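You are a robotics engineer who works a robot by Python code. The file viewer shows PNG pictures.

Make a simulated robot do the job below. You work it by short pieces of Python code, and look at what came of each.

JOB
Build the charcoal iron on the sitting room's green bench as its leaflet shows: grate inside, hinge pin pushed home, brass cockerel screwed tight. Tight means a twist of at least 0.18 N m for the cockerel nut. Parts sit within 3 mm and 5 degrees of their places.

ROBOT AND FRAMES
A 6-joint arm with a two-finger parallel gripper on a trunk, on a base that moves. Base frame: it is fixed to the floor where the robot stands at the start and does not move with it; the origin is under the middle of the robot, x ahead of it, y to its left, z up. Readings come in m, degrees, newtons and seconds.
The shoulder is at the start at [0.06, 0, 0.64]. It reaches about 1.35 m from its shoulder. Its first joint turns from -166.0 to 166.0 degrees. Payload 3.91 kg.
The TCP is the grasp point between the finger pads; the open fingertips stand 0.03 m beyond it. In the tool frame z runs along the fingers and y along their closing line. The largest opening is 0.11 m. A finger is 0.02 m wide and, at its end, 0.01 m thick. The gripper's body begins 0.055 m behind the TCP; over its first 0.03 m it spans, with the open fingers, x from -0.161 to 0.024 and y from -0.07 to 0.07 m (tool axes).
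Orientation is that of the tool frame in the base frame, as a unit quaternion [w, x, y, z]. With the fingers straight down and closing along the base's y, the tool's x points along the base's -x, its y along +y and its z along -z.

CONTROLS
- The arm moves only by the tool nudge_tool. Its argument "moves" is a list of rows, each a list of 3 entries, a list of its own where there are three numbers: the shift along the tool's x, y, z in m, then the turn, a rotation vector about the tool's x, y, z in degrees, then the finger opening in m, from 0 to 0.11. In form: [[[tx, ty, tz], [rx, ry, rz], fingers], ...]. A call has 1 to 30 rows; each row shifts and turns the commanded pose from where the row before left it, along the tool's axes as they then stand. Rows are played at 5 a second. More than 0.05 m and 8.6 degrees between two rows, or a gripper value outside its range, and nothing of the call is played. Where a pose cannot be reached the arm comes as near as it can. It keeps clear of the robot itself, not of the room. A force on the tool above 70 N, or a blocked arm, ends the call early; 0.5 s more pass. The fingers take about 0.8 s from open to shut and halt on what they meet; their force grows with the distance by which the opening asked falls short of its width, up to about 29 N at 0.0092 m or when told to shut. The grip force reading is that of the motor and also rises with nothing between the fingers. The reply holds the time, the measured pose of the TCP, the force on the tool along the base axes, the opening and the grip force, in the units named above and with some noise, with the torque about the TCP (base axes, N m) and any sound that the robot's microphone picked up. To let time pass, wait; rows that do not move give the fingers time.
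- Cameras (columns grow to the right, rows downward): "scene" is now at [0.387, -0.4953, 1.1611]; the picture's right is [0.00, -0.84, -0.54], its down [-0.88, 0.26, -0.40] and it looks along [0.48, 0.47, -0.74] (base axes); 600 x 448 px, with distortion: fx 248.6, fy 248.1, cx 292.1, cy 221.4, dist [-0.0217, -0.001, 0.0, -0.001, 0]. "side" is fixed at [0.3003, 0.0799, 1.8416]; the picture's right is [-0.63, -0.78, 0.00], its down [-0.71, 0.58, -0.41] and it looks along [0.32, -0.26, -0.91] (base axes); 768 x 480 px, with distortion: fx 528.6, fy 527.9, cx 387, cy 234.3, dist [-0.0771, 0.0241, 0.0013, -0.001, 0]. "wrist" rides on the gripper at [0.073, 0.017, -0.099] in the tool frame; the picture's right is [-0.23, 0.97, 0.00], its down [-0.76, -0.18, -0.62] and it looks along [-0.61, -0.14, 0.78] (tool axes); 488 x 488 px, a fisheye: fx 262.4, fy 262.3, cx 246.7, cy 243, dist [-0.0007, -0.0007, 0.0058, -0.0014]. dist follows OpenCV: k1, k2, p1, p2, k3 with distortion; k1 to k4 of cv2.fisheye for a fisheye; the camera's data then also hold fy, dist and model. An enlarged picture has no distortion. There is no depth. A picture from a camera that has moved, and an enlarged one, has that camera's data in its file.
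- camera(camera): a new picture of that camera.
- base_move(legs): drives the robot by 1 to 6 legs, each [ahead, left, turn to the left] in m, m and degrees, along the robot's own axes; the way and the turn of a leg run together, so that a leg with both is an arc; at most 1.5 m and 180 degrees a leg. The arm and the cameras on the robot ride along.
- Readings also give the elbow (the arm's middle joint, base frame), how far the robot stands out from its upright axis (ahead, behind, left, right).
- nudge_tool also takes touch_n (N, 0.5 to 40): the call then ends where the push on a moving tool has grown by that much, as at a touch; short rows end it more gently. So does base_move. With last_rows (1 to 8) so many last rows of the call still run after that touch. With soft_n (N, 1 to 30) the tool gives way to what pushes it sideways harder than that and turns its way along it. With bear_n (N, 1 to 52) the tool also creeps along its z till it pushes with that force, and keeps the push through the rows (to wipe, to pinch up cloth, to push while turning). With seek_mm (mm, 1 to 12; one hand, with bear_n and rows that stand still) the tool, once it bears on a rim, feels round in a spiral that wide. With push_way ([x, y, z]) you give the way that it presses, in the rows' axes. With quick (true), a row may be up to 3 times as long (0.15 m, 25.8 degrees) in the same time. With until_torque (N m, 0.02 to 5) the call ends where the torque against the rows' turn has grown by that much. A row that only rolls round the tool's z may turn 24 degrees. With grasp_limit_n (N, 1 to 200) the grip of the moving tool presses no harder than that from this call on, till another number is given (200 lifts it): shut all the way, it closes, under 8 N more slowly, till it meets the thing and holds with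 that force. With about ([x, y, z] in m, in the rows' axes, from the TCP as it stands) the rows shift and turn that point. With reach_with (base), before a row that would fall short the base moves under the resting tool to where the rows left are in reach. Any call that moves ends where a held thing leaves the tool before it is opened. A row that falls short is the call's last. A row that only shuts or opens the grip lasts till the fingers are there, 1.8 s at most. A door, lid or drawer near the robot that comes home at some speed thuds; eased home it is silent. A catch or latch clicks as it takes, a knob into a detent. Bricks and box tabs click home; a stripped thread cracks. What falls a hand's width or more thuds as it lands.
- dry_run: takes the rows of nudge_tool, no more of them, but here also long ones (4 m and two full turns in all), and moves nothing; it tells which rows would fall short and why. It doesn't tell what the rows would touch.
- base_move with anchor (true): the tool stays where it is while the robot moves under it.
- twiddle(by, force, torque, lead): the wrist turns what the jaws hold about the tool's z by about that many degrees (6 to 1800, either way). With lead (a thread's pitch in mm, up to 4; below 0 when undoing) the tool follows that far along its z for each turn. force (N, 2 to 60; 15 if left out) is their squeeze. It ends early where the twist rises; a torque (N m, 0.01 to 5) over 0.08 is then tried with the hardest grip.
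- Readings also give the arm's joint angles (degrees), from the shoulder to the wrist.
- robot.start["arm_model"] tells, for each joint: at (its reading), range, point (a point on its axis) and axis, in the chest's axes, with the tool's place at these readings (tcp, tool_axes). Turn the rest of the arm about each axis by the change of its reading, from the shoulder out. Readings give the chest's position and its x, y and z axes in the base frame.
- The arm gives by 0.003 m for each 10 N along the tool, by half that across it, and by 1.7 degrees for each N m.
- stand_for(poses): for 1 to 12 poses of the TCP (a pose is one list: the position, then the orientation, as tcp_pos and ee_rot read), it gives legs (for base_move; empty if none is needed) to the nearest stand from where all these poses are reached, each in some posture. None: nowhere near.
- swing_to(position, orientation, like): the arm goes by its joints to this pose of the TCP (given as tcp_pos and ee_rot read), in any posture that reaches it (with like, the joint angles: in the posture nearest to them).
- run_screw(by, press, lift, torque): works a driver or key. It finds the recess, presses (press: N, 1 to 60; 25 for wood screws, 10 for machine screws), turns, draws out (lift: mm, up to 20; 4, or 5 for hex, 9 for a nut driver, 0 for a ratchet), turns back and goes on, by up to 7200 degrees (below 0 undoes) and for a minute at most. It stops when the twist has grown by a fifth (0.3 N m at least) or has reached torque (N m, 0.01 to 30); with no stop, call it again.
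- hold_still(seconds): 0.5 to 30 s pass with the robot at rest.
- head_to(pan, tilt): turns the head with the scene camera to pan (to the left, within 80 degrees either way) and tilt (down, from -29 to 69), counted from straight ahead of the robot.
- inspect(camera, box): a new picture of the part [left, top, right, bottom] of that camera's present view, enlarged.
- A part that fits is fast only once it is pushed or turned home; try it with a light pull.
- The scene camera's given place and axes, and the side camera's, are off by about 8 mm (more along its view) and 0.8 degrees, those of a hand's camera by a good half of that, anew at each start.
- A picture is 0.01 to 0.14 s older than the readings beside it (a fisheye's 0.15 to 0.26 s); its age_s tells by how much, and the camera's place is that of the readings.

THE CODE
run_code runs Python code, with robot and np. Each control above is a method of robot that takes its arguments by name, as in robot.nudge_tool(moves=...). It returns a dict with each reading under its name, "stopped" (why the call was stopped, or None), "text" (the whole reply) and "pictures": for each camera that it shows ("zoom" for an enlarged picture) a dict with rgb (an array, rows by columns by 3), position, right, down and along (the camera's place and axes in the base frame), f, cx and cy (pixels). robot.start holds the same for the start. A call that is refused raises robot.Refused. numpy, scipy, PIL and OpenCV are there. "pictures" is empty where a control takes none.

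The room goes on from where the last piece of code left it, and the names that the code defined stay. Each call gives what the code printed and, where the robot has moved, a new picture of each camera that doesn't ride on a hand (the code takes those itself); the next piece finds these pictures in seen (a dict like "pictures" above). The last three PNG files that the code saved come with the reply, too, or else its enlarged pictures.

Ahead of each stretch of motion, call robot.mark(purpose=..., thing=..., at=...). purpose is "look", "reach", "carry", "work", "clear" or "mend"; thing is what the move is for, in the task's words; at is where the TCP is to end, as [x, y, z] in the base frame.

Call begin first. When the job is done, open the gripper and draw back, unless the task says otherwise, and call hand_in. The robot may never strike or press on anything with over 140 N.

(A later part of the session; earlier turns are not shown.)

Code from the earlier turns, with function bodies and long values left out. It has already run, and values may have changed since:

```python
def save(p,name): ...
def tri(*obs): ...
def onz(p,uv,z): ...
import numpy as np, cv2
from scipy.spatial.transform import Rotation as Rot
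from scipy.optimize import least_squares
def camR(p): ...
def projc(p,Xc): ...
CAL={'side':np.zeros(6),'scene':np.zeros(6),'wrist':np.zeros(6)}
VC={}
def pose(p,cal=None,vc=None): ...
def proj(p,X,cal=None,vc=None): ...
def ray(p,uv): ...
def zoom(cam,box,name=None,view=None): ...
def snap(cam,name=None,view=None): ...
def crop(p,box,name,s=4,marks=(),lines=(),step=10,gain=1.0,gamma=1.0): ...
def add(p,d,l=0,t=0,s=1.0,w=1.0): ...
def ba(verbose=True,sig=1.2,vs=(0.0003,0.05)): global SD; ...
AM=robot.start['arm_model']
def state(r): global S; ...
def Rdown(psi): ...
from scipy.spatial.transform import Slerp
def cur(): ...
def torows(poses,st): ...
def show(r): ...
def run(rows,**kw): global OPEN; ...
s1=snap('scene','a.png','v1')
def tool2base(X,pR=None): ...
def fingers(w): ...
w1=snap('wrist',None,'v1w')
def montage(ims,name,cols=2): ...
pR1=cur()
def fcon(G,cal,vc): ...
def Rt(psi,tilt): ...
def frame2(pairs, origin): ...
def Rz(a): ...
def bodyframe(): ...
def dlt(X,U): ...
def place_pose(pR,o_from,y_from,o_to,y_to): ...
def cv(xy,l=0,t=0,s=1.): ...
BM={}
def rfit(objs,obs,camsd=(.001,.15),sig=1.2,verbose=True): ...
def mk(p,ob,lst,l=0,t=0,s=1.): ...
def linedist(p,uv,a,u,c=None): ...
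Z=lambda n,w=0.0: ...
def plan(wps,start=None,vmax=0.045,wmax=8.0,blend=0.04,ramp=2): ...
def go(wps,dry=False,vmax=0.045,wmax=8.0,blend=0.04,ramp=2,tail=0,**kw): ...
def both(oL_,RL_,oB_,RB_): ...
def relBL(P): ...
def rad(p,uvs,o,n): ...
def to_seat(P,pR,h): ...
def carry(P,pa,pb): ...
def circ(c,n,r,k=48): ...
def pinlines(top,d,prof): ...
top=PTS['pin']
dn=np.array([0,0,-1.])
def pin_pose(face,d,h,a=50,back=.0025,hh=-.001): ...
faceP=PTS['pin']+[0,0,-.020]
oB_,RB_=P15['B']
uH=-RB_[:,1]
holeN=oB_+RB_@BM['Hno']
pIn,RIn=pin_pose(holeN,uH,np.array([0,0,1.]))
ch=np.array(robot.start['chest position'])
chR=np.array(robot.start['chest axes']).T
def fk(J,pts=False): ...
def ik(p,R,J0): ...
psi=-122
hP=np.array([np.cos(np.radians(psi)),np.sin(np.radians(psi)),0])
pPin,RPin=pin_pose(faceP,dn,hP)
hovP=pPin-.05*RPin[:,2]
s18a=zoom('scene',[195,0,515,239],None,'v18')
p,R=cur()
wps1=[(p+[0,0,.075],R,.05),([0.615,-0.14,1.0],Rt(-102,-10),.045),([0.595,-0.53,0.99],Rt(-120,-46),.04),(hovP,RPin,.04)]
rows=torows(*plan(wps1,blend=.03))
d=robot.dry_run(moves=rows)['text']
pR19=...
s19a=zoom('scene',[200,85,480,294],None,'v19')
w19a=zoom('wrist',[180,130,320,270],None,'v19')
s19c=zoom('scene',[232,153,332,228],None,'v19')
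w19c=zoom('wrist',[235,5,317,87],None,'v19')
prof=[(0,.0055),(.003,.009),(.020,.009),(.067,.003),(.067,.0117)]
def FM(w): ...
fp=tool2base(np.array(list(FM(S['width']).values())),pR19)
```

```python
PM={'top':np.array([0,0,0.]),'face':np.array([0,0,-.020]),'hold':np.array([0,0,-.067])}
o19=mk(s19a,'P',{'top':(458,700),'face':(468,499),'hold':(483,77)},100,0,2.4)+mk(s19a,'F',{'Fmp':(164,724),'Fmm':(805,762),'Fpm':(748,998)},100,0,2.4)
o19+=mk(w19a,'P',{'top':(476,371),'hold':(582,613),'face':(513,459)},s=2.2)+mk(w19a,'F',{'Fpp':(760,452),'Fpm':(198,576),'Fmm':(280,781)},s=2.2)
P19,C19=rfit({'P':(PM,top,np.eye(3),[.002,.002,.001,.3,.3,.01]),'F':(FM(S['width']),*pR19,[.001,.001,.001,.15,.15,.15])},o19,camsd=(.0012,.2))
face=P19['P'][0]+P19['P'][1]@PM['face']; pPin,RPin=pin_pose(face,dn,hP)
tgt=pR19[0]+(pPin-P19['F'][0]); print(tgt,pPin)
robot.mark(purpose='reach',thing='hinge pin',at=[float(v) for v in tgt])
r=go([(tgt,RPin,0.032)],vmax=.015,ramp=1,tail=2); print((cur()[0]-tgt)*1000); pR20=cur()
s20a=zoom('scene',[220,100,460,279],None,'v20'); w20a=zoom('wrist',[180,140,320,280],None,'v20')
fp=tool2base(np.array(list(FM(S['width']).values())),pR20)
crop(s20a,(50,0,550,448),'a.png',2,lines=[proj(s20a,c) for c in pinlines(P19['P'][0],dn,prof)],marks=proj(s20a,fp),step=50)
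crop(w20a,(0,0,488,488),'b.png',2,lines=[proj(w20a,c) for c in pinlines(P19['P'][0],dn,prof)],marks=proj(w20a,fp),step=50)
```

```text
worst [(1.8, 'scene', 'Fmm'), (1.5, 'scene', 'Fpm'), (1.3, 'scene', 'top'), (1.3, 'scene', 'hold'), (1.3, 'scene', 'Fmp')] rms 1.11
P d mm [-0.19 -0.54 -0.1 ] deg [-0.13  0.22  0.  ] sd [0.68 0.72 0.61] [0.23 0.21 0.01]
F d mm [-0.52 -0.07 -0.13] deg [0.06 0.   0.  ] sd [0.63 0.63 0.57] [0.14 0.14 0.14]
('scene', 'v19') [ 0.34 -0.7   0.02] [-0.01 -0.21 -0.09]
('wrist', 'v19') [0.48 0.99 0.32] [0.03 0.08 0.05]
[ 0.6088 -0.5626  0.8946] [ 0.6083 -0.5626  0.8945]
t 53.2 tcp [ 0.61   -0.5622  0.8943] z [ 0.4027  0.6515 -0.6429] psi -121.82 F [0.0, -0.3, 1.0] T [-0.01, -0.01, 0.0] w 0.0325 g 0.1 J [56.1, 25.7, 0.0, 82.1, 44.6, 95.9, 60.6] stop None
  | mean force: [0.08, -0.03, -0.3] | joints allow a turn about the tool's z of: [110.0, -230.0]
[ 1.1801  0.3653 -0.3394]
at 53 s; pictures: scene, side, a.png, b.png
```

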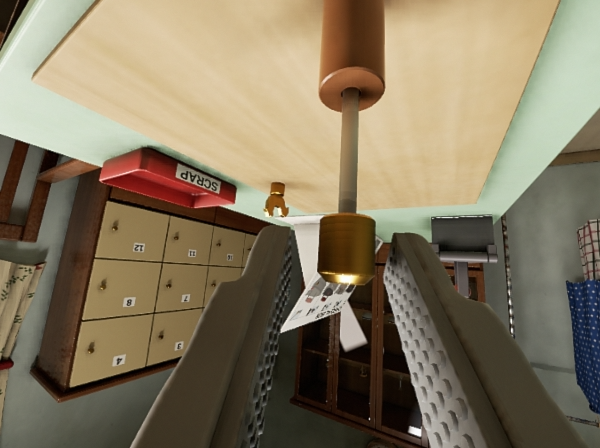

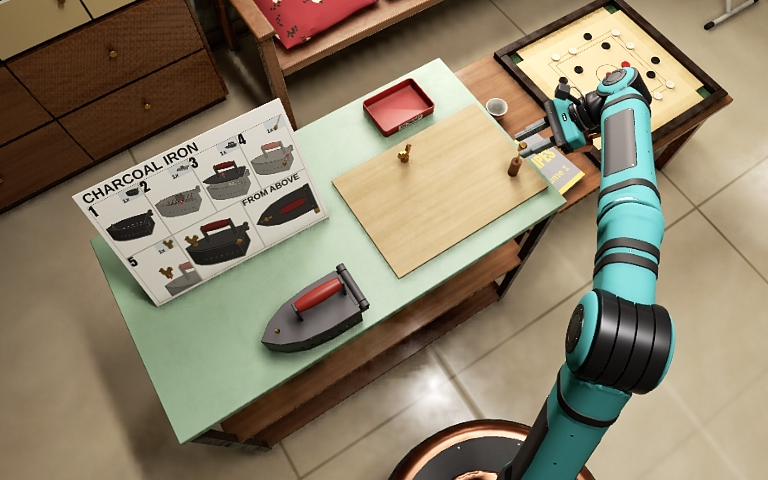

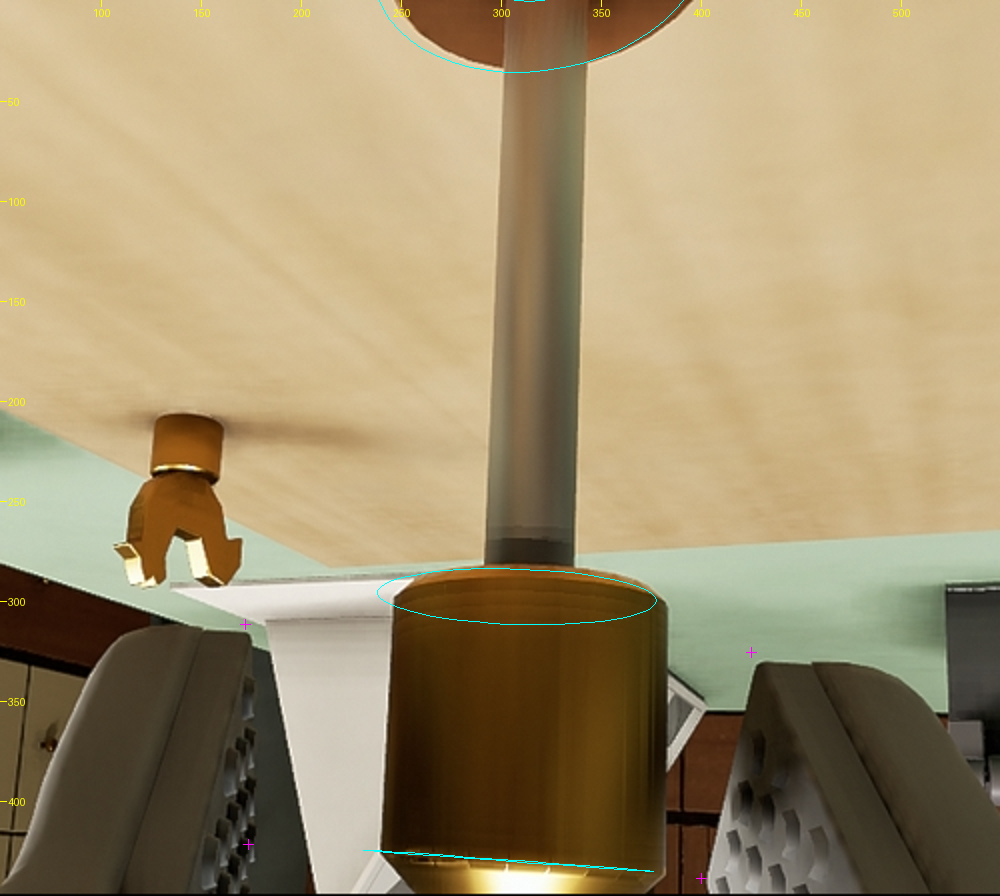

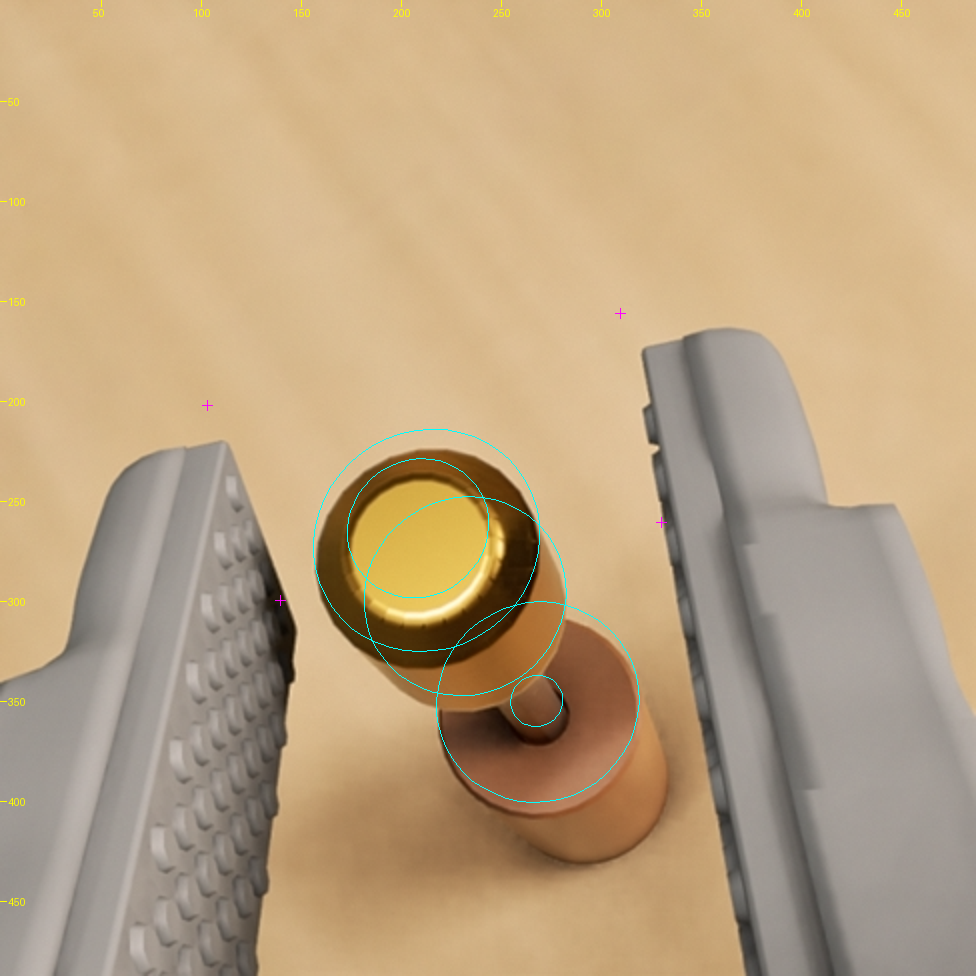

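```python
def camintool(pic,pR):
    o,R=pose(pic); v=VC['v1']; Rr=Rot.from_rotvec(v[3:]).as_matrix()@pR[1]; return Rr.T@(o-pR[0]-v[:3]),Rr.T@R
CT={'wrist':camintool(w1,pR1),'scene':camintool(s1,pR1)}; print(CT['wrist'][0],CT['scene'][0])
CAL['wristT']=np.zeros(6); CAL['sceneT']=np.zeros(6)
def fix(p,pR):
    c=p['cam'].rstrip('T'); o,R=CT[c]; q=dict(p); Rb=pR[1]@R
    q.update(position=pR[0]+pR[1]@o,right=Rb[:,0],down=Rb[:,1],along=Rb[:,2],cam=c+'T',view=p.get('view')+'T'); return q
a,b=fix(s20a,pR20),fix(w20a,pR20)
print(proj(b,fp)*2+1, (proj(a,fp)-[50,0])*2+1)
o20=mk(a,'P',[('face',(529,596)),(('face','top'),(535,300)),(('face','top'),(545,30))],50,0,2)+mk(a,'F',{'Fmp':(250,632),'Fmm':(758,662),'Fpm':(708,885)},50,0,2)
o20+=mk(b,'P',{'top':(420,548),'hold':(539,715),'face':(466,608)},s=2)+mk(b,'F',{'Fpp':(642,348),'Fpm':(224,441),'Fmm':(297,632)},s=2)
P20,C20=rfit({'P':(PM,*P19['P'],[.003,.003,.003,.3,.3,.01]),'F':(FM(S['width']),*pR20,[.0002]*3+[.05]*3)},o20,camsd=(.0007,.2))
face=P20['P'][0]+P20['P'][1]@PM['face']; pPin,RPin=pin_pose(face,dn,hP); e=pPin-P20['F'][0]; print('needed, tool axes',pR20[1].T@e*1000)
```

```text
[ 0.0709  0.0167 -0.0923] [-0.0534  0.0065 -0.0431]
[[640.1866 351.7809]
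 [678.8756 556.781 ]
 [229.1709 441.6731]
 [299.2235 633.0257]] [[242.6836 855.4876]
 [239.4542 639.4903]
 [689.7248 889.5101]
 [738.2612 667.9324]]
worst [(2.1, 'wristT', 'Fpp'), (1.7, 'wristT', 'face'), (1.6, 'wristT', 'top'), (1.4, 'sceneT', ('face', 'top')), (1.2, 'sceneT', 'Fmm')] rms 1.18
P d mm [ 0.16  2.29 -1.22] deg [-0.16 -0.27  0.  ] sd [0.24 0.28 0.28] [0.22 0.19 0.01]
F d mm [-0.09 -0.05  0.03] deg [0. 0. 0.] sd [0.19 0.19 0.19] [0.05 0.05 0.05]
('sceneT', 'v20T') [1.01 0.48 0.32] [ 0.09  0.06 -0.15]
('wristT', 'v20T') [ 0.03  0.05 -0.65] [-0.04 -0.02  0.01]
needed, tool axes [-0.2488 -2.1326  1.3366]
at 53 s; pictures: none, as the robot has not moved
```

```python
robot.mark(purpose='reach',thing='hinge pin',at=[float(v) for v in pR20[0]+e])
r=run([[[-.0002,-.0019,.0012],[0,0,0],.028]]+Z(4))
w21=snap('wrist',None,'v21'); s21=snap('scene',None,'v21')
p,R=cur()
if 0.014<S['width']<0.02:
    robot.mark(purpose='carry',thing='hinge pin',at=[float(v) for v in pIn-.111*uH])
    r=go([(p+[0,0,.068],R,0)],vmax=.015,ramp=3,tail=1)
w22=snap('wrist',None,'v22'); s22=snap('scene',None,'v22'); pR22=cur()
montage([s21,s22],'a.png'); montage([w21,w22],'b.png')
```

```text
t 54.4 tcp [ 0.6097 -0.5611  0.8956] z [ 0.4116  0.6465 -0.6424] psi -122.27 F [2.8, -0.9, 1.5] T [-0.06, -0.12, -0.01] w 0.0167 g 28.1 J [56.3, 25.3, 0.0, 82.8, 44.8, 95.3, 60.5] stop None
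  | mean force: [1.55, -1.1, 1.03] | joints allow a turn about the tool's z of: [110.0, -230.0]
t 56.4 tcp [ 0.6071 -0.5622  0.962 ] z [ 0.404   0.6519 -0.6417] psi -121.78 F [-0.7, -0.4, 0.1] T [-0.03, 0.03, 0.03] w 0.0166 g 29.4 J [56.4, 24.2, 0.0, 77.4, 45.3, 100.4, 64.9] stop None
  | joints allow a turn about the tool's z of: [100.0, -230.0]
at 56 s; pictures: scene, side, a.png, b.png
```

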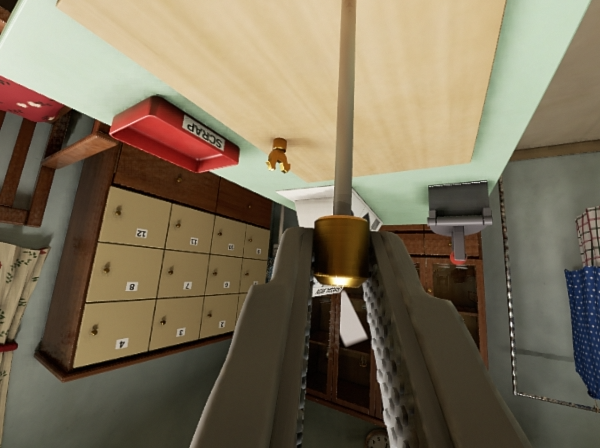

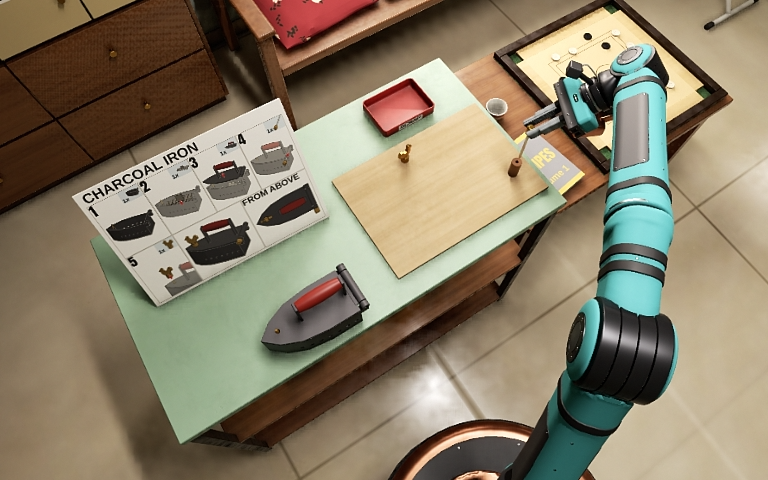

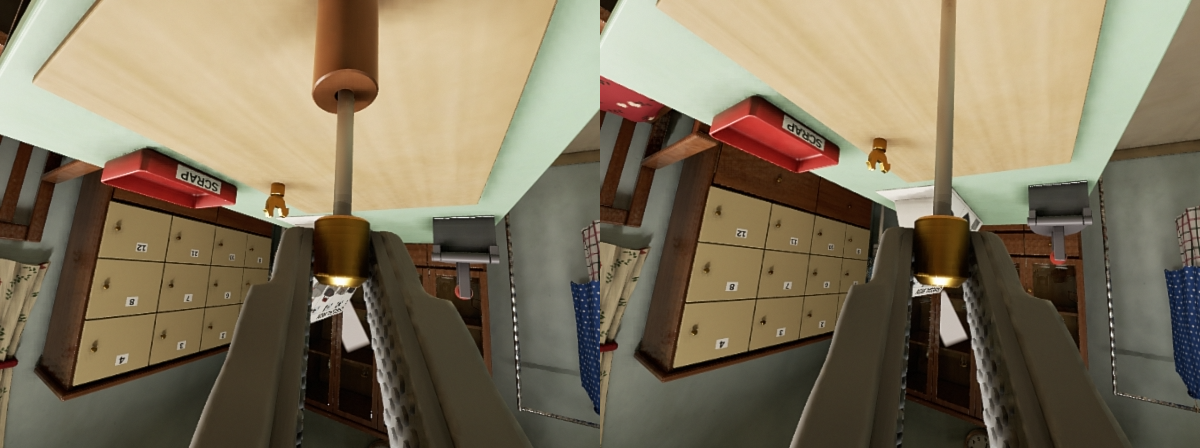

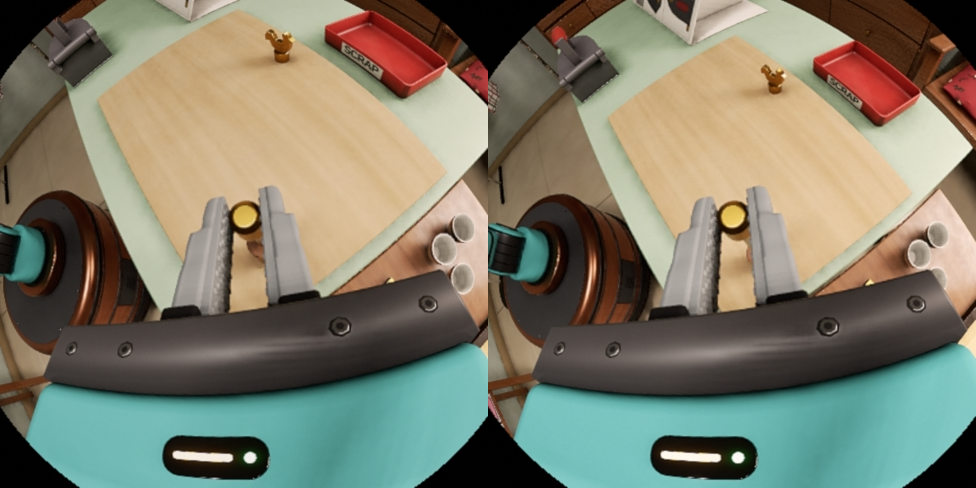

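```python
z22=zoom('side',[470,105,598,185],None); w22a=zoom('wrist',[205,185,295,275],None,'v22'); s22a=zoom('scene',[150,0,550,299],None,'v22')
a,b=fix(s22a,pR22),fix(w22a,pR22)
# pin in tool frame, expected
faceT=pR20[1].T@(face-(pR20[0]+pR20[1]@np.array([-.0002,-.0019,.0012]))); dT=RPin.T@dn; print(faceT,dT)
topN=tool2base(faceT-.02*dT,pR22)[0]; dN=pR22[1]@dT
prof=[(0,.0055),(.003,.009),(.020,.009),(.05,.003),(.08,.003),(.11,.003),(.118,.001)]
crop(z22,(200,30,520,460),'a.png',2.4,lines=[proj(z22,c) for c in pinlines(topN,dN,prof)],step=50)
crop(b,(0,0,488,488),'b.png',2,lines=[proj(b,c) for c in pinlines(topN,dN,prof)],step=50,gamma=.8)
crop(a,(150,0,450,448),'c.png',2.4,lines=[proj(a,c) for c in pinlines(topN,dN,prof)],step=50)
```

```text
[-0.0124 -0.0002  0.0309] [-0.766  -0.      0.6428]
at 56 s; pictures: a.png, b.png, c.png
```

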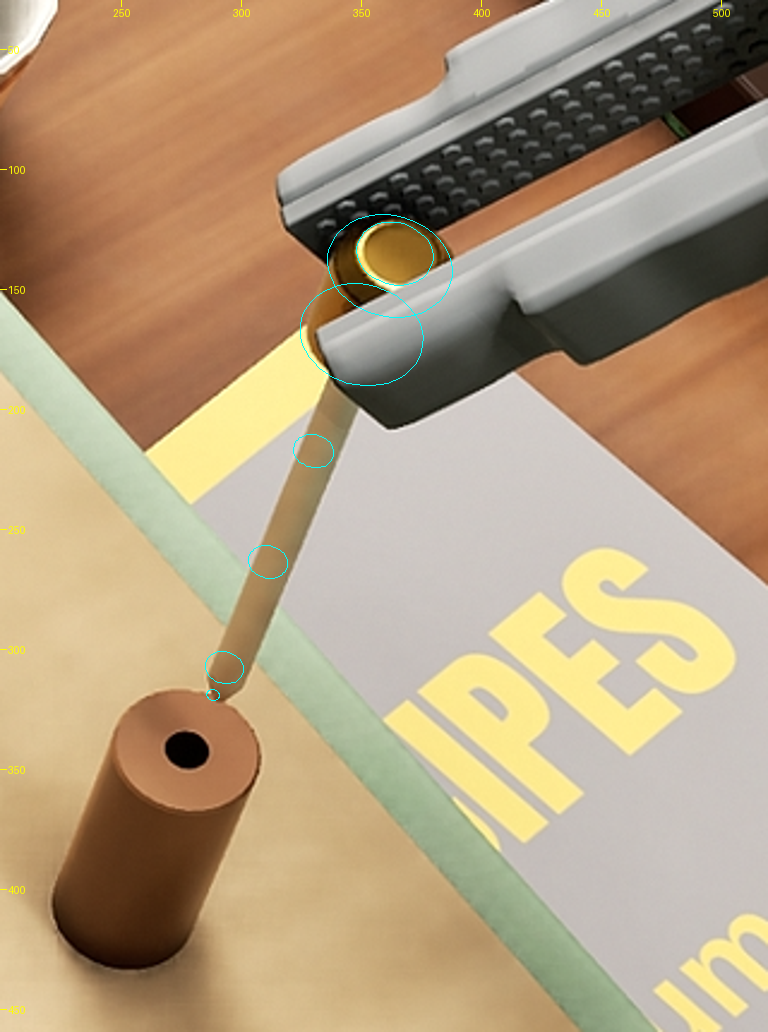

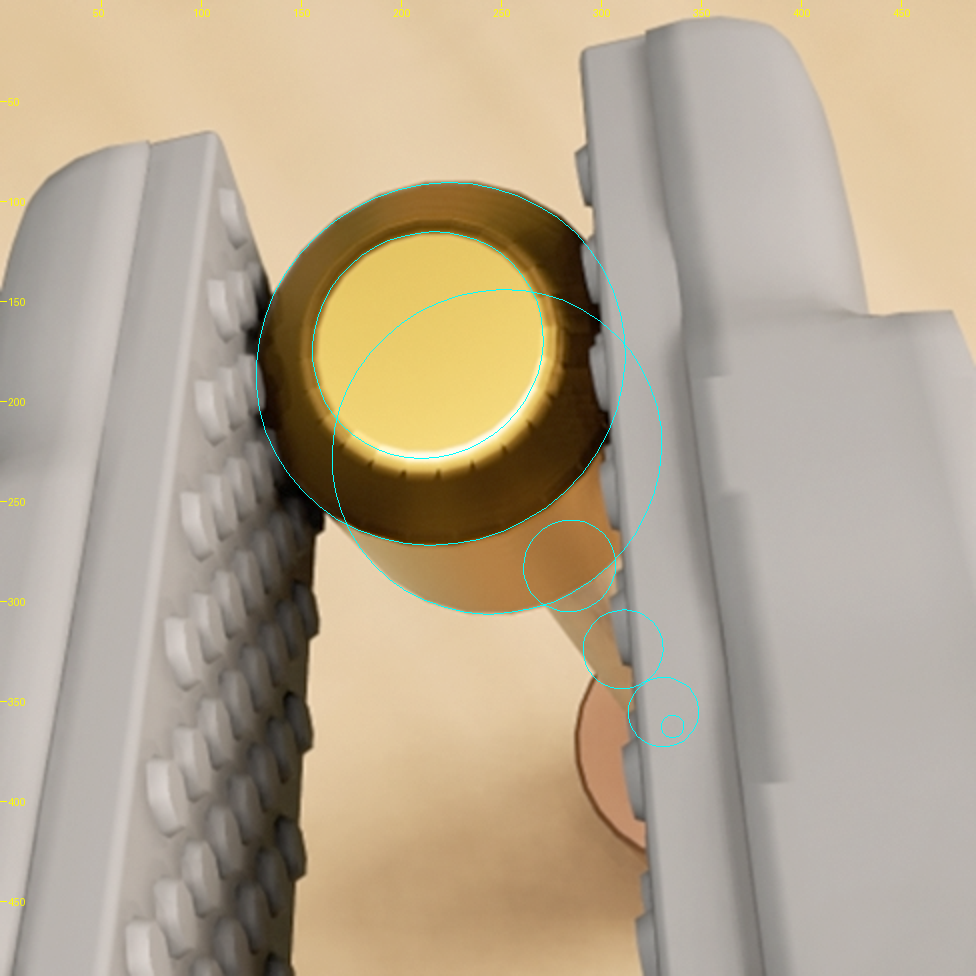

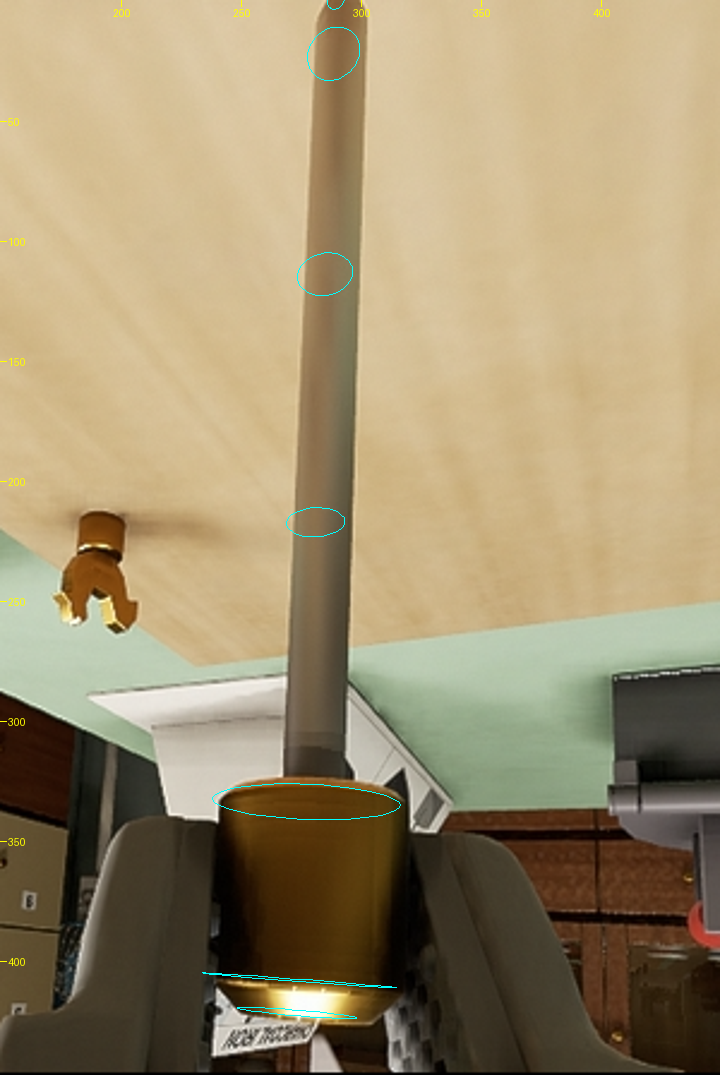

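```python
faceT=np.array([-.0126,0,.0311]); tipT=faceT+.099*dT
pIn=holeN-RIn@faceT; pre=pIn-.114*uH
p,R=cur(); sl_=Slerp([0,1],Rot.from_matrix([R,RIn]))
wps=[(p+[-.01,.015,.022],sl_(.04).as_matrix(),0),([0.47,-0.25,0.945],sl_(.62).as_matrix(),0),(pre-.012*uH+[0,-.01,.018],sl_(.98).as_matrix(),0),(pre,RIn,0)]
poses,st=plan(wps,vmax=.035,wmax=7,blend=.025,ramp=3); J=S['joint angles']
for q in poses[::2]+poses[-1:]:
    J=ik(q[0],q[1],J); print(q[0],'tip',q[0]+q[1]@tipT,J.round(0))
rows=torows(poses,st); d=robot.dry_run(moves=rows)['text']; print(len(rows),d)
if d.startswith('every'):
    robot.mark(purpose='carry',thing='hinge pin',at=[float(v) for v in pre])
    r=run(rows+Z(2)); pR23=cur(); print((pR23[0]-pre)*1000,np.degrees(Rot.from_matrix(pR23[1]@RIn.T).as_rotvec()))
    w23=snap('wrist','b.png','v23'); s23=snap('scene',None,'v23')
```

```text
[ 0.6041 -0.5576  0.9684] tip [ 0.6134 -0.5464  0.8397] [ 56.  24.   0.  77.  45. 101.  64.]
[ 0.5894 -0.5292  0.9816] tip [ 0.6047 -0.5301  0.8529] [55. 20.  0. 80. 42. 99. 56.]
[ 0.5674 -0.4777  0.9749] tip [ 0.5943 -0.4962  0.8495] [53. 14. -0. 88. 37. 94. 44.]
[ 0.5453 -0.4261  0.9681] tip [ 0.5859 -0.4595  0.8497] [51.  8. -0. 96. 33. 88. 32.]
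[ 0.5233 -0.3745  0.9613] tip [ 0.5789 -0.4192  0.8531] [ 49.   1.  -0. 103.  30.  81.  22.]
[ 0.5012 -0.323   0.9546] tip [ 0.5724 -0.3746  0.8593] [ 46.  -5.   0. 110.  28.  75.  12.]
[ 0.4792 -0.2714  0.9478] tip [ 0.5654 -0.3253  0.8675] [ 42. -12.  -0. 117.  26.  68.   4.]
[ 0.4594 -0.2192  0.9335] tip [ 0.5595 -0.2706  0.8693] [ 38. -19.  -0. 124.  24.  60.  -4.]
[ 0.4413 -0.1664  0.9138] tip [ 0.5532 -0.2107  0.8659] [ 32. -25.  -0. 131.  21.  52. -10.]
[ 0.4231 -0.1136  0.8941] tip [ 0.5442 -0.1466  0.8619] [ 23. -31.   0. 137.  17.  43. -12.]
[ 0.4095 -0.0677  0.8748] tip [ 0.536  -0.0877  0.855 ] [ 14. -36.   0. 142.   8.  36.  -9.]
[ 0.417  -0.0526  0.8565] tip [ 0.5448 -0.0673  0.8408] [  9. -35.   0. 145.   4.  31.  -5.]
[ 0.417  -0.0526  0.8565] tip [ 0.5448 -0.0673  0.8408] [  9. -35.   0. 145.   4.  31.  -5.]
23 every row is in reach
t 62.1 tcp [ 0.4209 -0.0489  0.8573] z [ 0.6379 -0.0732 -0.7666] psi -6.76 F [-0.9, 0.3, -0.2] T [0.03, 0.06, -0.02] w 0.0167 g 29.6 J [8.5, -34.7, 0.0, 144.3, 2.3, 30.4, -3.2] stop None
  | mean force: [0.19, 0.14, -0.71] | joints allow a turn about the tool's z of: [170.0, -170.0]
[3.8898 3.6855 0.7637] [ 0.112   0.0372 -0.097 ]
at 62 s; pictures: scene, side, b.png
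```

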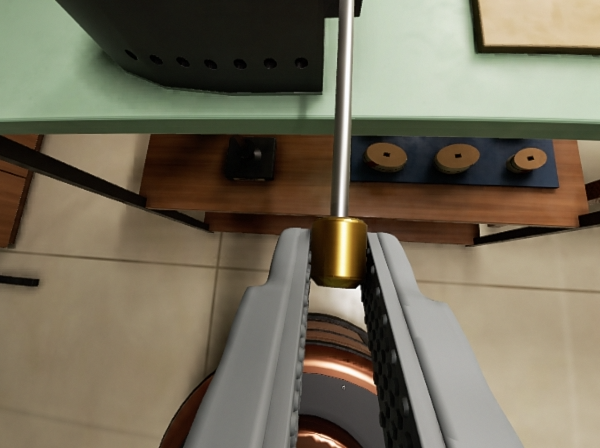

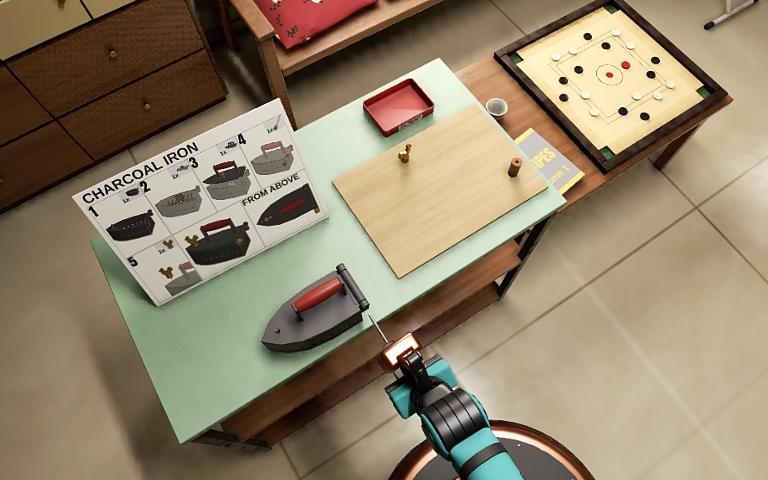

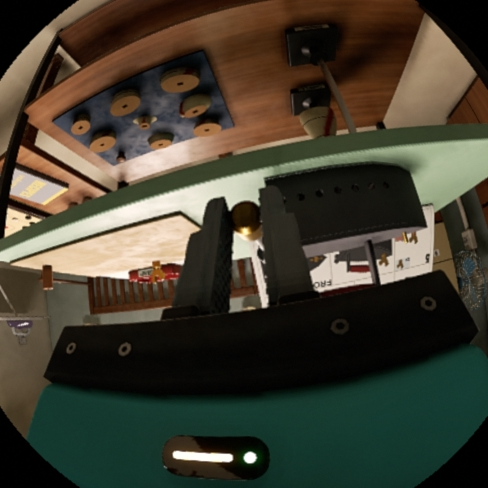

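```python
z23=zoom('side',[310,262,438,342],None); w23a=fix(zoom('wrist',[215,130,435,350],None,'v23'),pR23); w23b=fix(zoom('wrist',[215,190,297,272],None,'v23'),pR23); s23a=fix(zoom('scene',[70,0,470,299],None,'v23'),pR23)
topN=tool2base(faceT-.02*dT,pR23)[0]; dN=pR23[1]@dT
prof=[(0,.0055),(.003,.009),(.020,.009),(.06,.003),(.113,.003),(.119,.0012)]
bp=np.array(list(BM.values()))@RB_.T+oB_
def ov(p): return dict(lines=[proj(p,c) for c in pinlines(topN,dN,prof)+[circ(holeN,uH,.0035),circ(holeN,uH,.009)]],marks=proj(p,bp))
crop(z23,(150,0,520,480),'a.png',2.4,step=50,gamma=.7,**ov(z23))
montage([crop(w23a,(0,0,488,400),None,1.6,step=50,gamma=.5,**ov(w23a)),crop(w23b,(0,0,488,488),None,1.4,step=50,gamma=.5,**ov(w23b))],'b.png')
crop(s23a,(0,0,600,448),'c.png',2,step=50,gamma=.55,**ov(s23a))
```

```text
at 62 s; pictures: a.png, b.png, c.png
```

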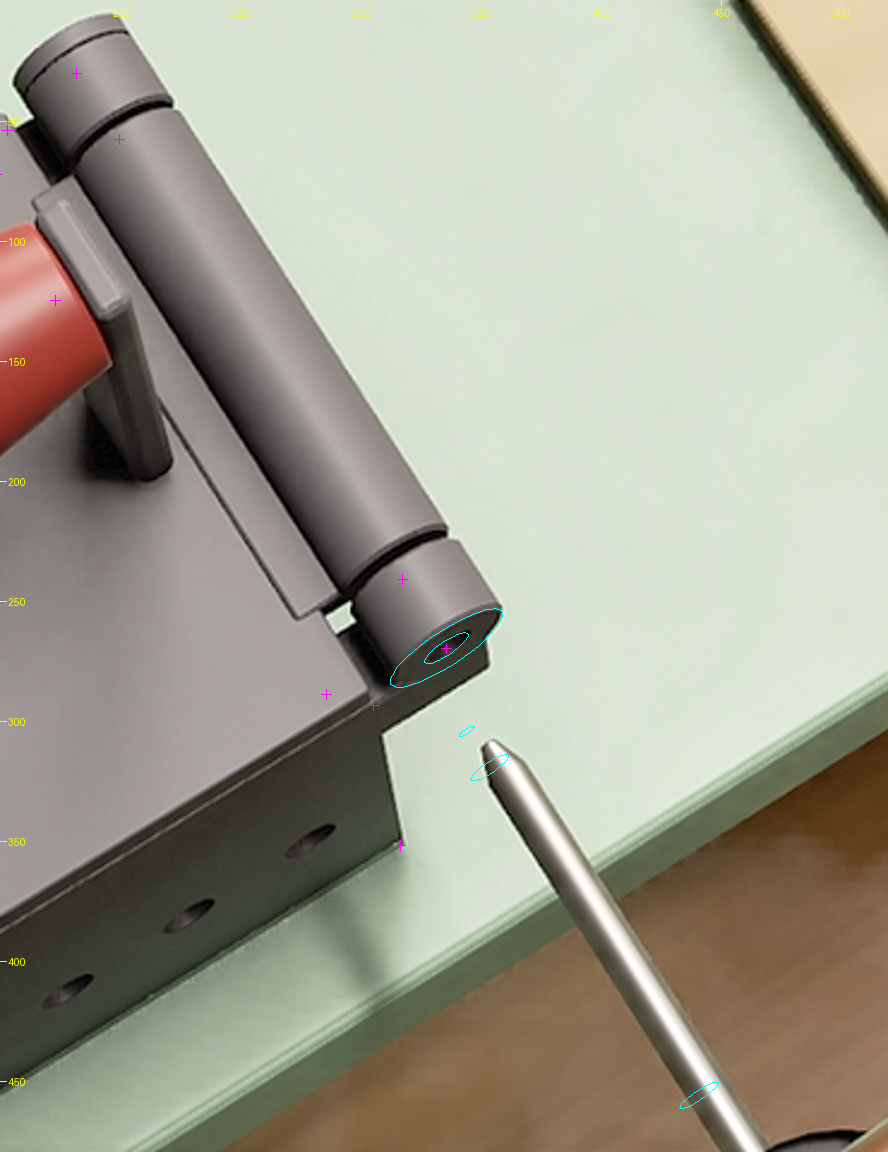

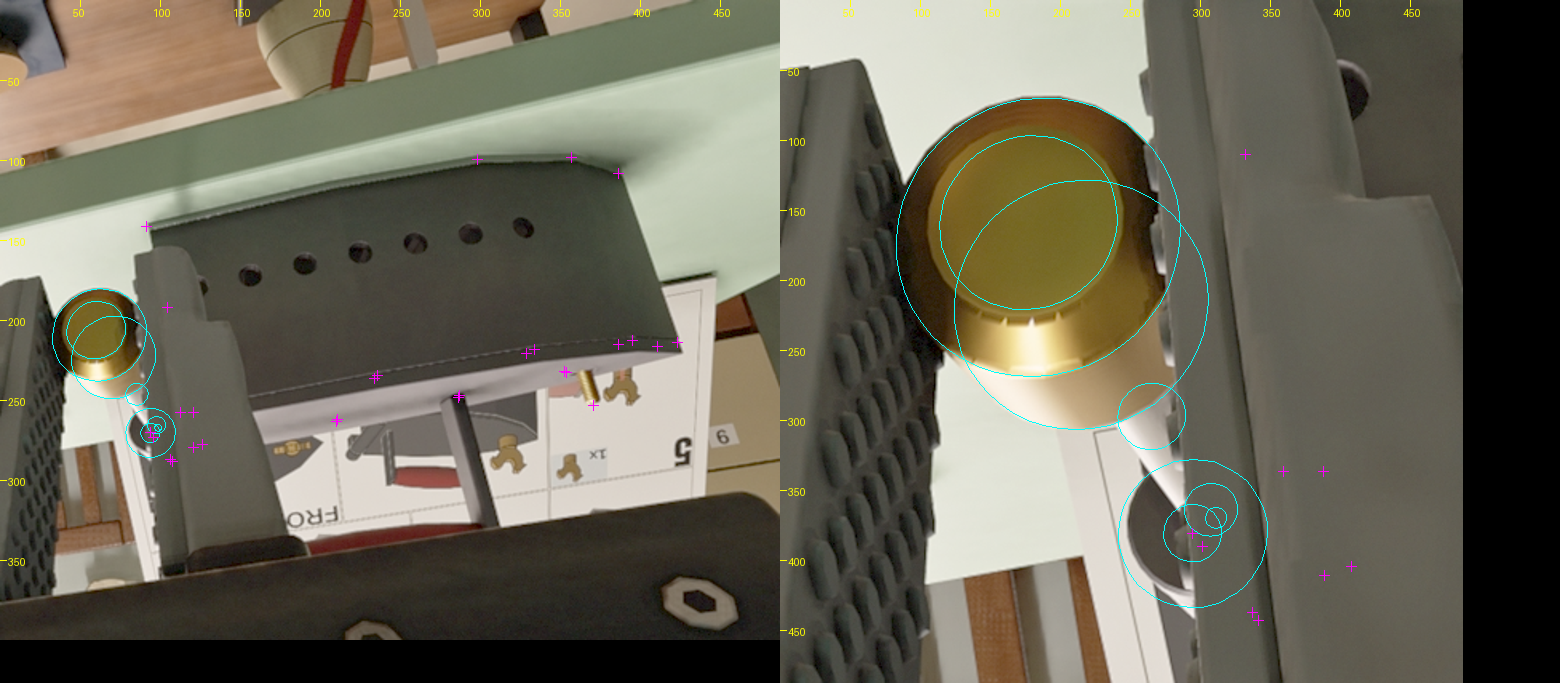

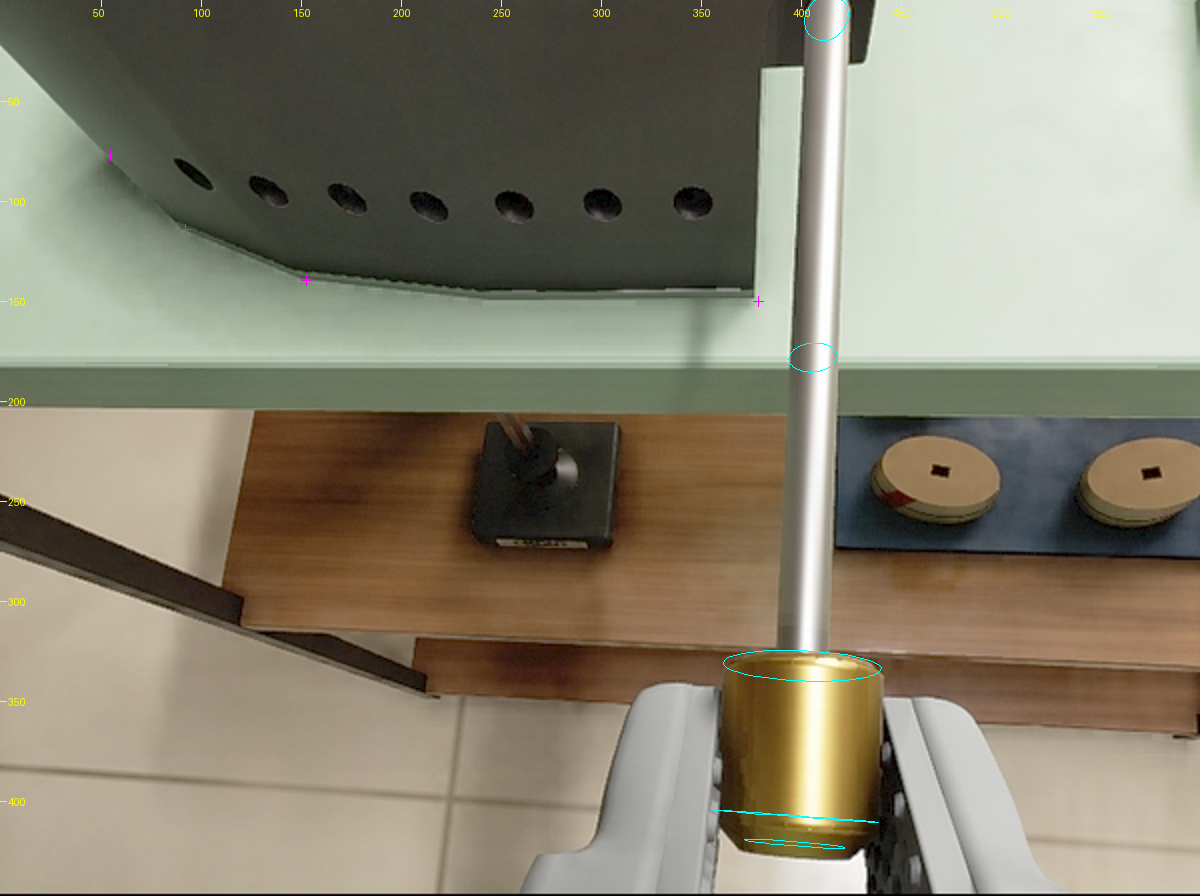

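```python
crop(w23b,(200,260,340,460),'a.png',5,step=20,gamma=.5)
crop(z23,(290,230,400,360),'b.png',8,step=20,gamma=.7)
def edges(p,v,u0,u1,ch=None):
    g=p['rgb'][v-1:v+2,u0:u1].astype(float).mean(0); d=np.linalg.norm(np.diff(g,axis=0),axis=1); return d
for v in(440,400,360,330):
    c=int(round(356+(v-309)*0.622)); row=z23['rgb'][v,c-14:c+15].astype(int); print(v,c-14,row[:,0])
for v in(10,60,120,170,230,300):
    row=s23a['rgb'][v,384:430].astype(int); print(v,384,row[:,1])
```

```text
440 423 [113 104  59  44  49  45  47  52  58  69  85 117 175 230 255 255 255 233 213 197 162 113 104 114 117 104 110 109 109]
400 399 [ 82  48  42  43  43  48  52  59  71  92 126 182 233 255 255 250 237 214 193 150 110 110 109  95  98 104 102 102 101]
360 374 [106   0  34  39  39  46  52  65  77 100 140 189 230 251 255 252 243 213 175 123  99  92 149 163 137 113 102 123 134]
330 355 [110   6  13  29  33  41  49  62  75  95 132 181 225 248 255 255 254 220 173 130 105 110 179 214 201 200 201 201 201]
10 384 [ 18  18  17  19  18  15  15  17  13  13  14  15  13  14  13  14  14  11  20  52  53  55  60  65  71  79  89  97 109 126 149 181 212 239 249 247 236 205 163
 168 117  26  10  14  14  14]
60 384 [163 164 171 173 173 176 174 175 176 177 178 180 183 182 179 200 110  27  46  47  54  61  66  74  83  94 107 130 163 202 240 254 255 253 250 215 168 137 144
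 197 198 194 192 192 192 192]
120 384 [168 168 173 172 174 177 177 178 180 181 179 173 195 119  30  31  36  42  51  60  69  80  89 104 125 157 196 237 253 252 252 254 245 197 153 130 135 190 198
 193 194 194 194 194 195 196]
170 384 [199 199 199 198 199 199 198 199 198 202 214  90  24  35  35  35  40  48  57  66  78  98 127 161 199 236 253 254 253 253 235 186 143 124 115 170 212 199 202
 202 203 203 203 203 203 203]
230 384 [ 48  47  47  46  47  47  45  50  49  48  50  49  45  47  49  51  58  71  91 122 160 198 223 237 241 245 243 226 188 138 114 104 119  69  10  34  37  34  34
  34  34  35  33  34  32  33]
300 384 [ 73  70  70  70  74  51  43  47  45  46  46  46  49  57  71  93 131 183 226 252 253 249 228 202 178 150 124 102  95  90  94  84  64  66  66  66  66  65  64
  62  62  63  61  61  59  59]
at 62 s; pictures: a.png, b.png
```

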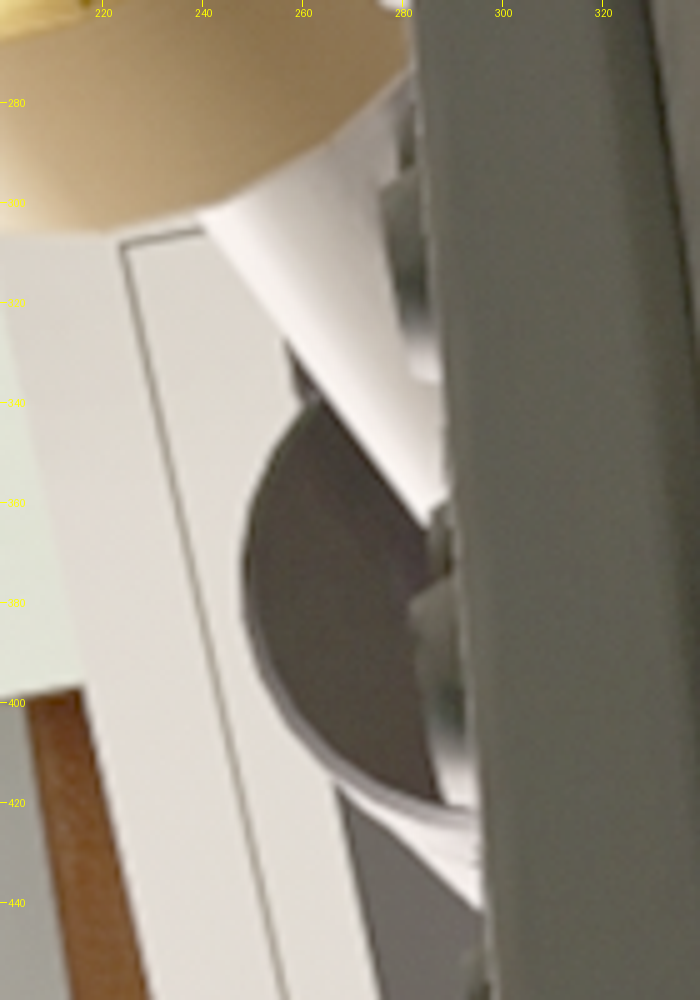

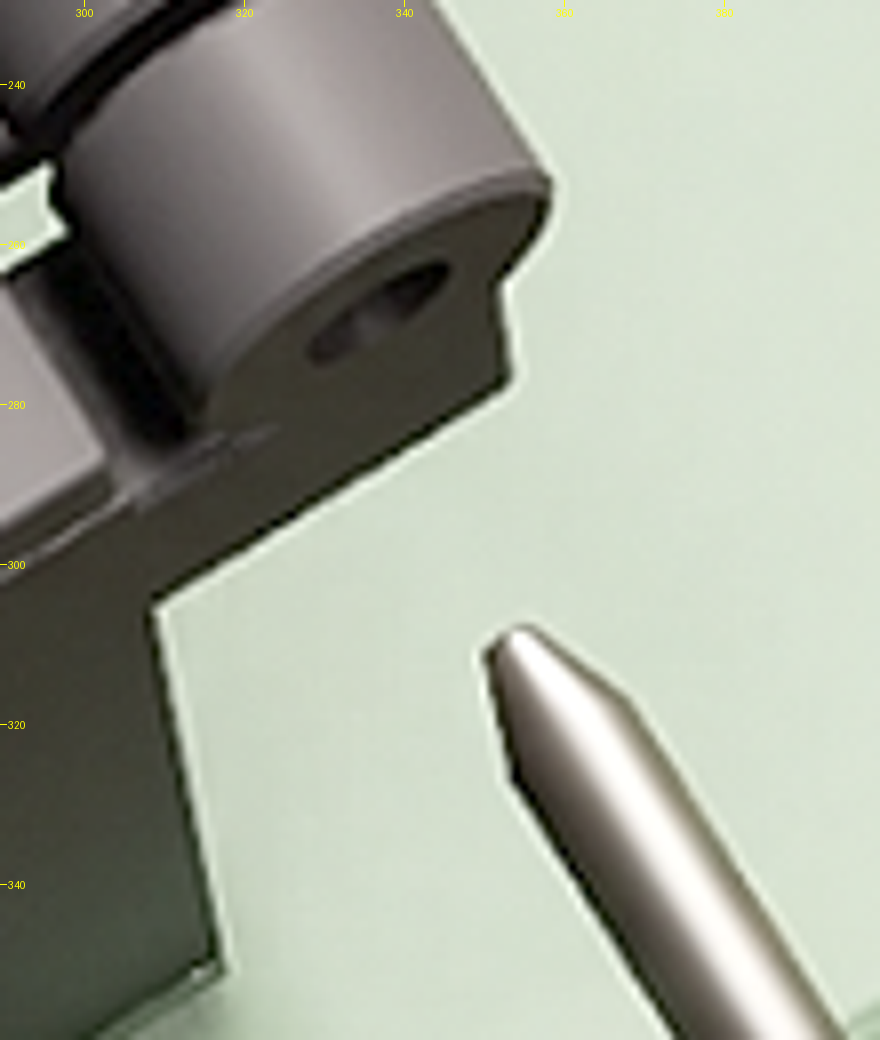

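```python
from scipy.optimize import least_squares as lsq
U=np.array([cv(q,200,260,5) for q in[(308,402),(262,470),(241,570),(252,660),(300,745),(380,805),(460,822)]])
X=rad(w23b,U,holeN+.0008*uH,uH); Xl=(X-holeN)@RB_
for r0 in(.009,.0088):
    s=lsq(lambda c:np.hypot(Xl[:,0]-c[0],Xl[:,2]-c[1])-r0,[0,0],x_scale=1e-3); print(s.x*1000,(s.fun*1000).round(2))
s=lsq(lambda c:np.hypot(Xl[:,0]-c[0],Xl[:,2]-c[1])-c[2],[0,0,.009],x_scale=1e-3); print(s.x*1000)
s=lsq(lambda c:np.hypot(Xl[:,0]-c[0],Xl[:,2]-c[1])-.0089,[0,0],x_scale=1e-3)
uvH=proj(w23b,holeN+RB_@np.array([s.x[0],0,s.x[1]]))[0]
# pin frame: origin head face, x along pin, z up
RP0=np.c_[dN,np.cross([0,0,1.],dN)/np.linalg.norm(np.cross([0,0,1.],dN)),np.zeros(3)]; RP0[:,2]=np.cross(RP0[:,0],RP0[:,1]); oP0=tool2base(faceT,pR23)[0]
nv=np.cross(dN,np.array(w23b['position'])-oP0); nv/=np.linalg.norm(nv); nl=RP0.T@nv; nl*=-np.sign(nl[1]); print(nl)
PM2={'face':np.zeros(3),'top':np.array([-.02,0,0]),'ch':np.array([-.017,0,0]),'tip':np.array([.099,0,0]),'sh':np.array([.0937,0,0]),'e0':nl*.003,'e1':nl*.003+[.09,0,0]}
ax=('face','tip')
o23=mk(z23,'P',[('tip',(508,641)),('sh',(572,738))],290,230,8)+mk(z23,'P',[(ax,(366.1,330)),(ax,(385.1,360)),(ax,(409.9,400)),(ax,(435,440))])+mk(z23,'B',{'Hno':(378,314),'Bbn4':(224,972)},290,230,8)
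o23+=mk(s23a,'P',[(ax,(u,v)) for u,v in[(413.4,10),(411.3,60),(408.8,120),(406.8,170),(404.6,230),(402,300)]])+mk(s23a,'P',{'face':(803,668)},s=2)+mk(s23a,'B',[('Bbn4',(753,297)),('Bbn2',(302,276)),('Bbn1',(183,228)),(('Bon4','Bbn4'),(762,80))],s=2)+mk(s23a,'F',{'Fmp':(720,687),'Fmm':(886,698)},s=2)
o23+=mk(w23a,'B',{'Bbn4':(149,224),'Bb0':(620,172),'Bbn1':(571,156),'Bbn2':(478,156),'stud':(593,402),'Bo0':(680,343)},s=1.6)+[(w23b,'B','Hno',uvH)]
o23+=mk(w23b,'P',[(('e0','e1'),q) for q in[(200,217),(315,385),(428,527)]],200,260,5)+mk(w23b,'P',{'top':(1026-780,221),'ch':(1038-780,235)},s=1.4)
P23,C23=rfit({'B':(BM,oB_,RB_,[.003,.003,.003,.1,.1,.3]),'P':(PM2,oP0,RP0,[.0007]*3+[.7]*3),'F':(FM(S['width']),*pR23,[.0001]*3+[.02]*3)},o23,camsd=(.001,.15))
def relPB(P):
    oB2,RB2=P['B']; oP,RP=P['P']; f=lambda n:(RB2.T@(oP+RP@PM2[n]-oB2)-BM['Hno'])*1000
    print('tip',f('tip').round(2),'face',f('face').round(2))
relPB(P23)
```

```text
[ 1.1508 -1.1472] [-0.13 -0.03 -0.03  0.09  0.13  0.05 -0.26]
[ 0.9055 -1.104 ] [-0.05 -0.01 -0.07  0.04  0.1   0.07 -0.18]
[ 0.6433 -1.0579  8.587 ]
[ 0.     -0.9265  0.3764]
worst [(2.0, 'sceneT', 'Fmm'), (2.0, 'wristT', 'Bo0'), (1.7, 'sceneT', 'Fmp'), (1.4, 'side', 'tip'), (1.3, 'wristT', 'ch')] rms 0.88
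B d mm [ 2.53  0.96 -1.51] deg [ 0.05 -0.01  0.26] sd [0.48 0.39 0.62] [0.08 0.09 0.18]
P d mm [-0.33  0.18  0.04] deg [ 0.04  0.36 -0.16] sd [0.31 0.24 0.52] [0.7  0.37 0.17]
F d mm [-0.01 -0.01  0.01] deg [-0. -0. -0.] sd [0.1 0.1 0.1] [0.02 0.02 0.02]
('sceneT', 'v23T') [ 0.05  0.31 -1.16] [-0.06 -0.07 -0.11]
('side', None) [0.37 0.09 0.08] [ 0.05 -0.1   0.08]
('wristT', 'v23T') [ 0.51  0.05 -0.05] [-0.04  0.01  0.01]
tip [ 2.83 14.36  1.6 ] face [  3.73 113.36   2.31]
at 62 s; pictures: none, as the robot has not moved
```

```python
oB2,RB2=P23['B']; oP,RP_=P23['P']; uH2=-RB2[:,1].copy(); hole2=oB2+RB2@BM['Hno']
D=Rot.align_vectors([uH2],[RP_[:,0]])[0].as_matrix(); R1=D@pR23[1]
def tcp_for(depth): # depth of tip past the lug's face
    return hole2+(depth-.099)*uH2+D@(pR23[0]-oP)
robot.mark(purpose='work',thing='hinge pin',at=[float(v) for v in tcp_for(.099)])
r=go([(tcp_for(-.009),R1,0),(tcp_for(-.002),R1,0)],vmax=.004,blend=.002,ramp=0,tail=2,touch_n=3); pR24=cur(); print((pR24[0]-tcp_for(-.002))*1000)
z24=zoom('side',[310,262,438,342],None); w24b=fix(zoom('wrist',[215,190,297,272],None,'v24'),pR24); s24a=fix(zoom('scene',[290,0,390,75],None,'v24'),pR24)
montage([crop(w24b,(200,260,340,460),None,5,step=20,gamma=.5),crop(z24,(290,230,400,360),None,8,step=20,gamma=.7)],'a.png')
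crop(s24a,(0,0,600,448),'b.png',1.5,step=50,gamma=.5)
```

```text
t 63.5 tcp [ 0.4307 -0.054   0.8539] z [ 0.6446 -0.0696 -0.7613] psi -6.41 F [-0.1, -0.2, -0.5] T [0.02, 0.01, -0.05] w 0.0167 g 28.7 J [9.7, -33.1, 0.0, 144.0, 4.9, 28.8, -6.7] stop None
  | mean force: [-0.44, -0.03, -0.66] | joints allow a turn about the tool's z of: [180.0, -160.0]
[-1.9337  0.2141 -0.882 ]
at 64 s; pictures: scene, side, a.png, b.png
```

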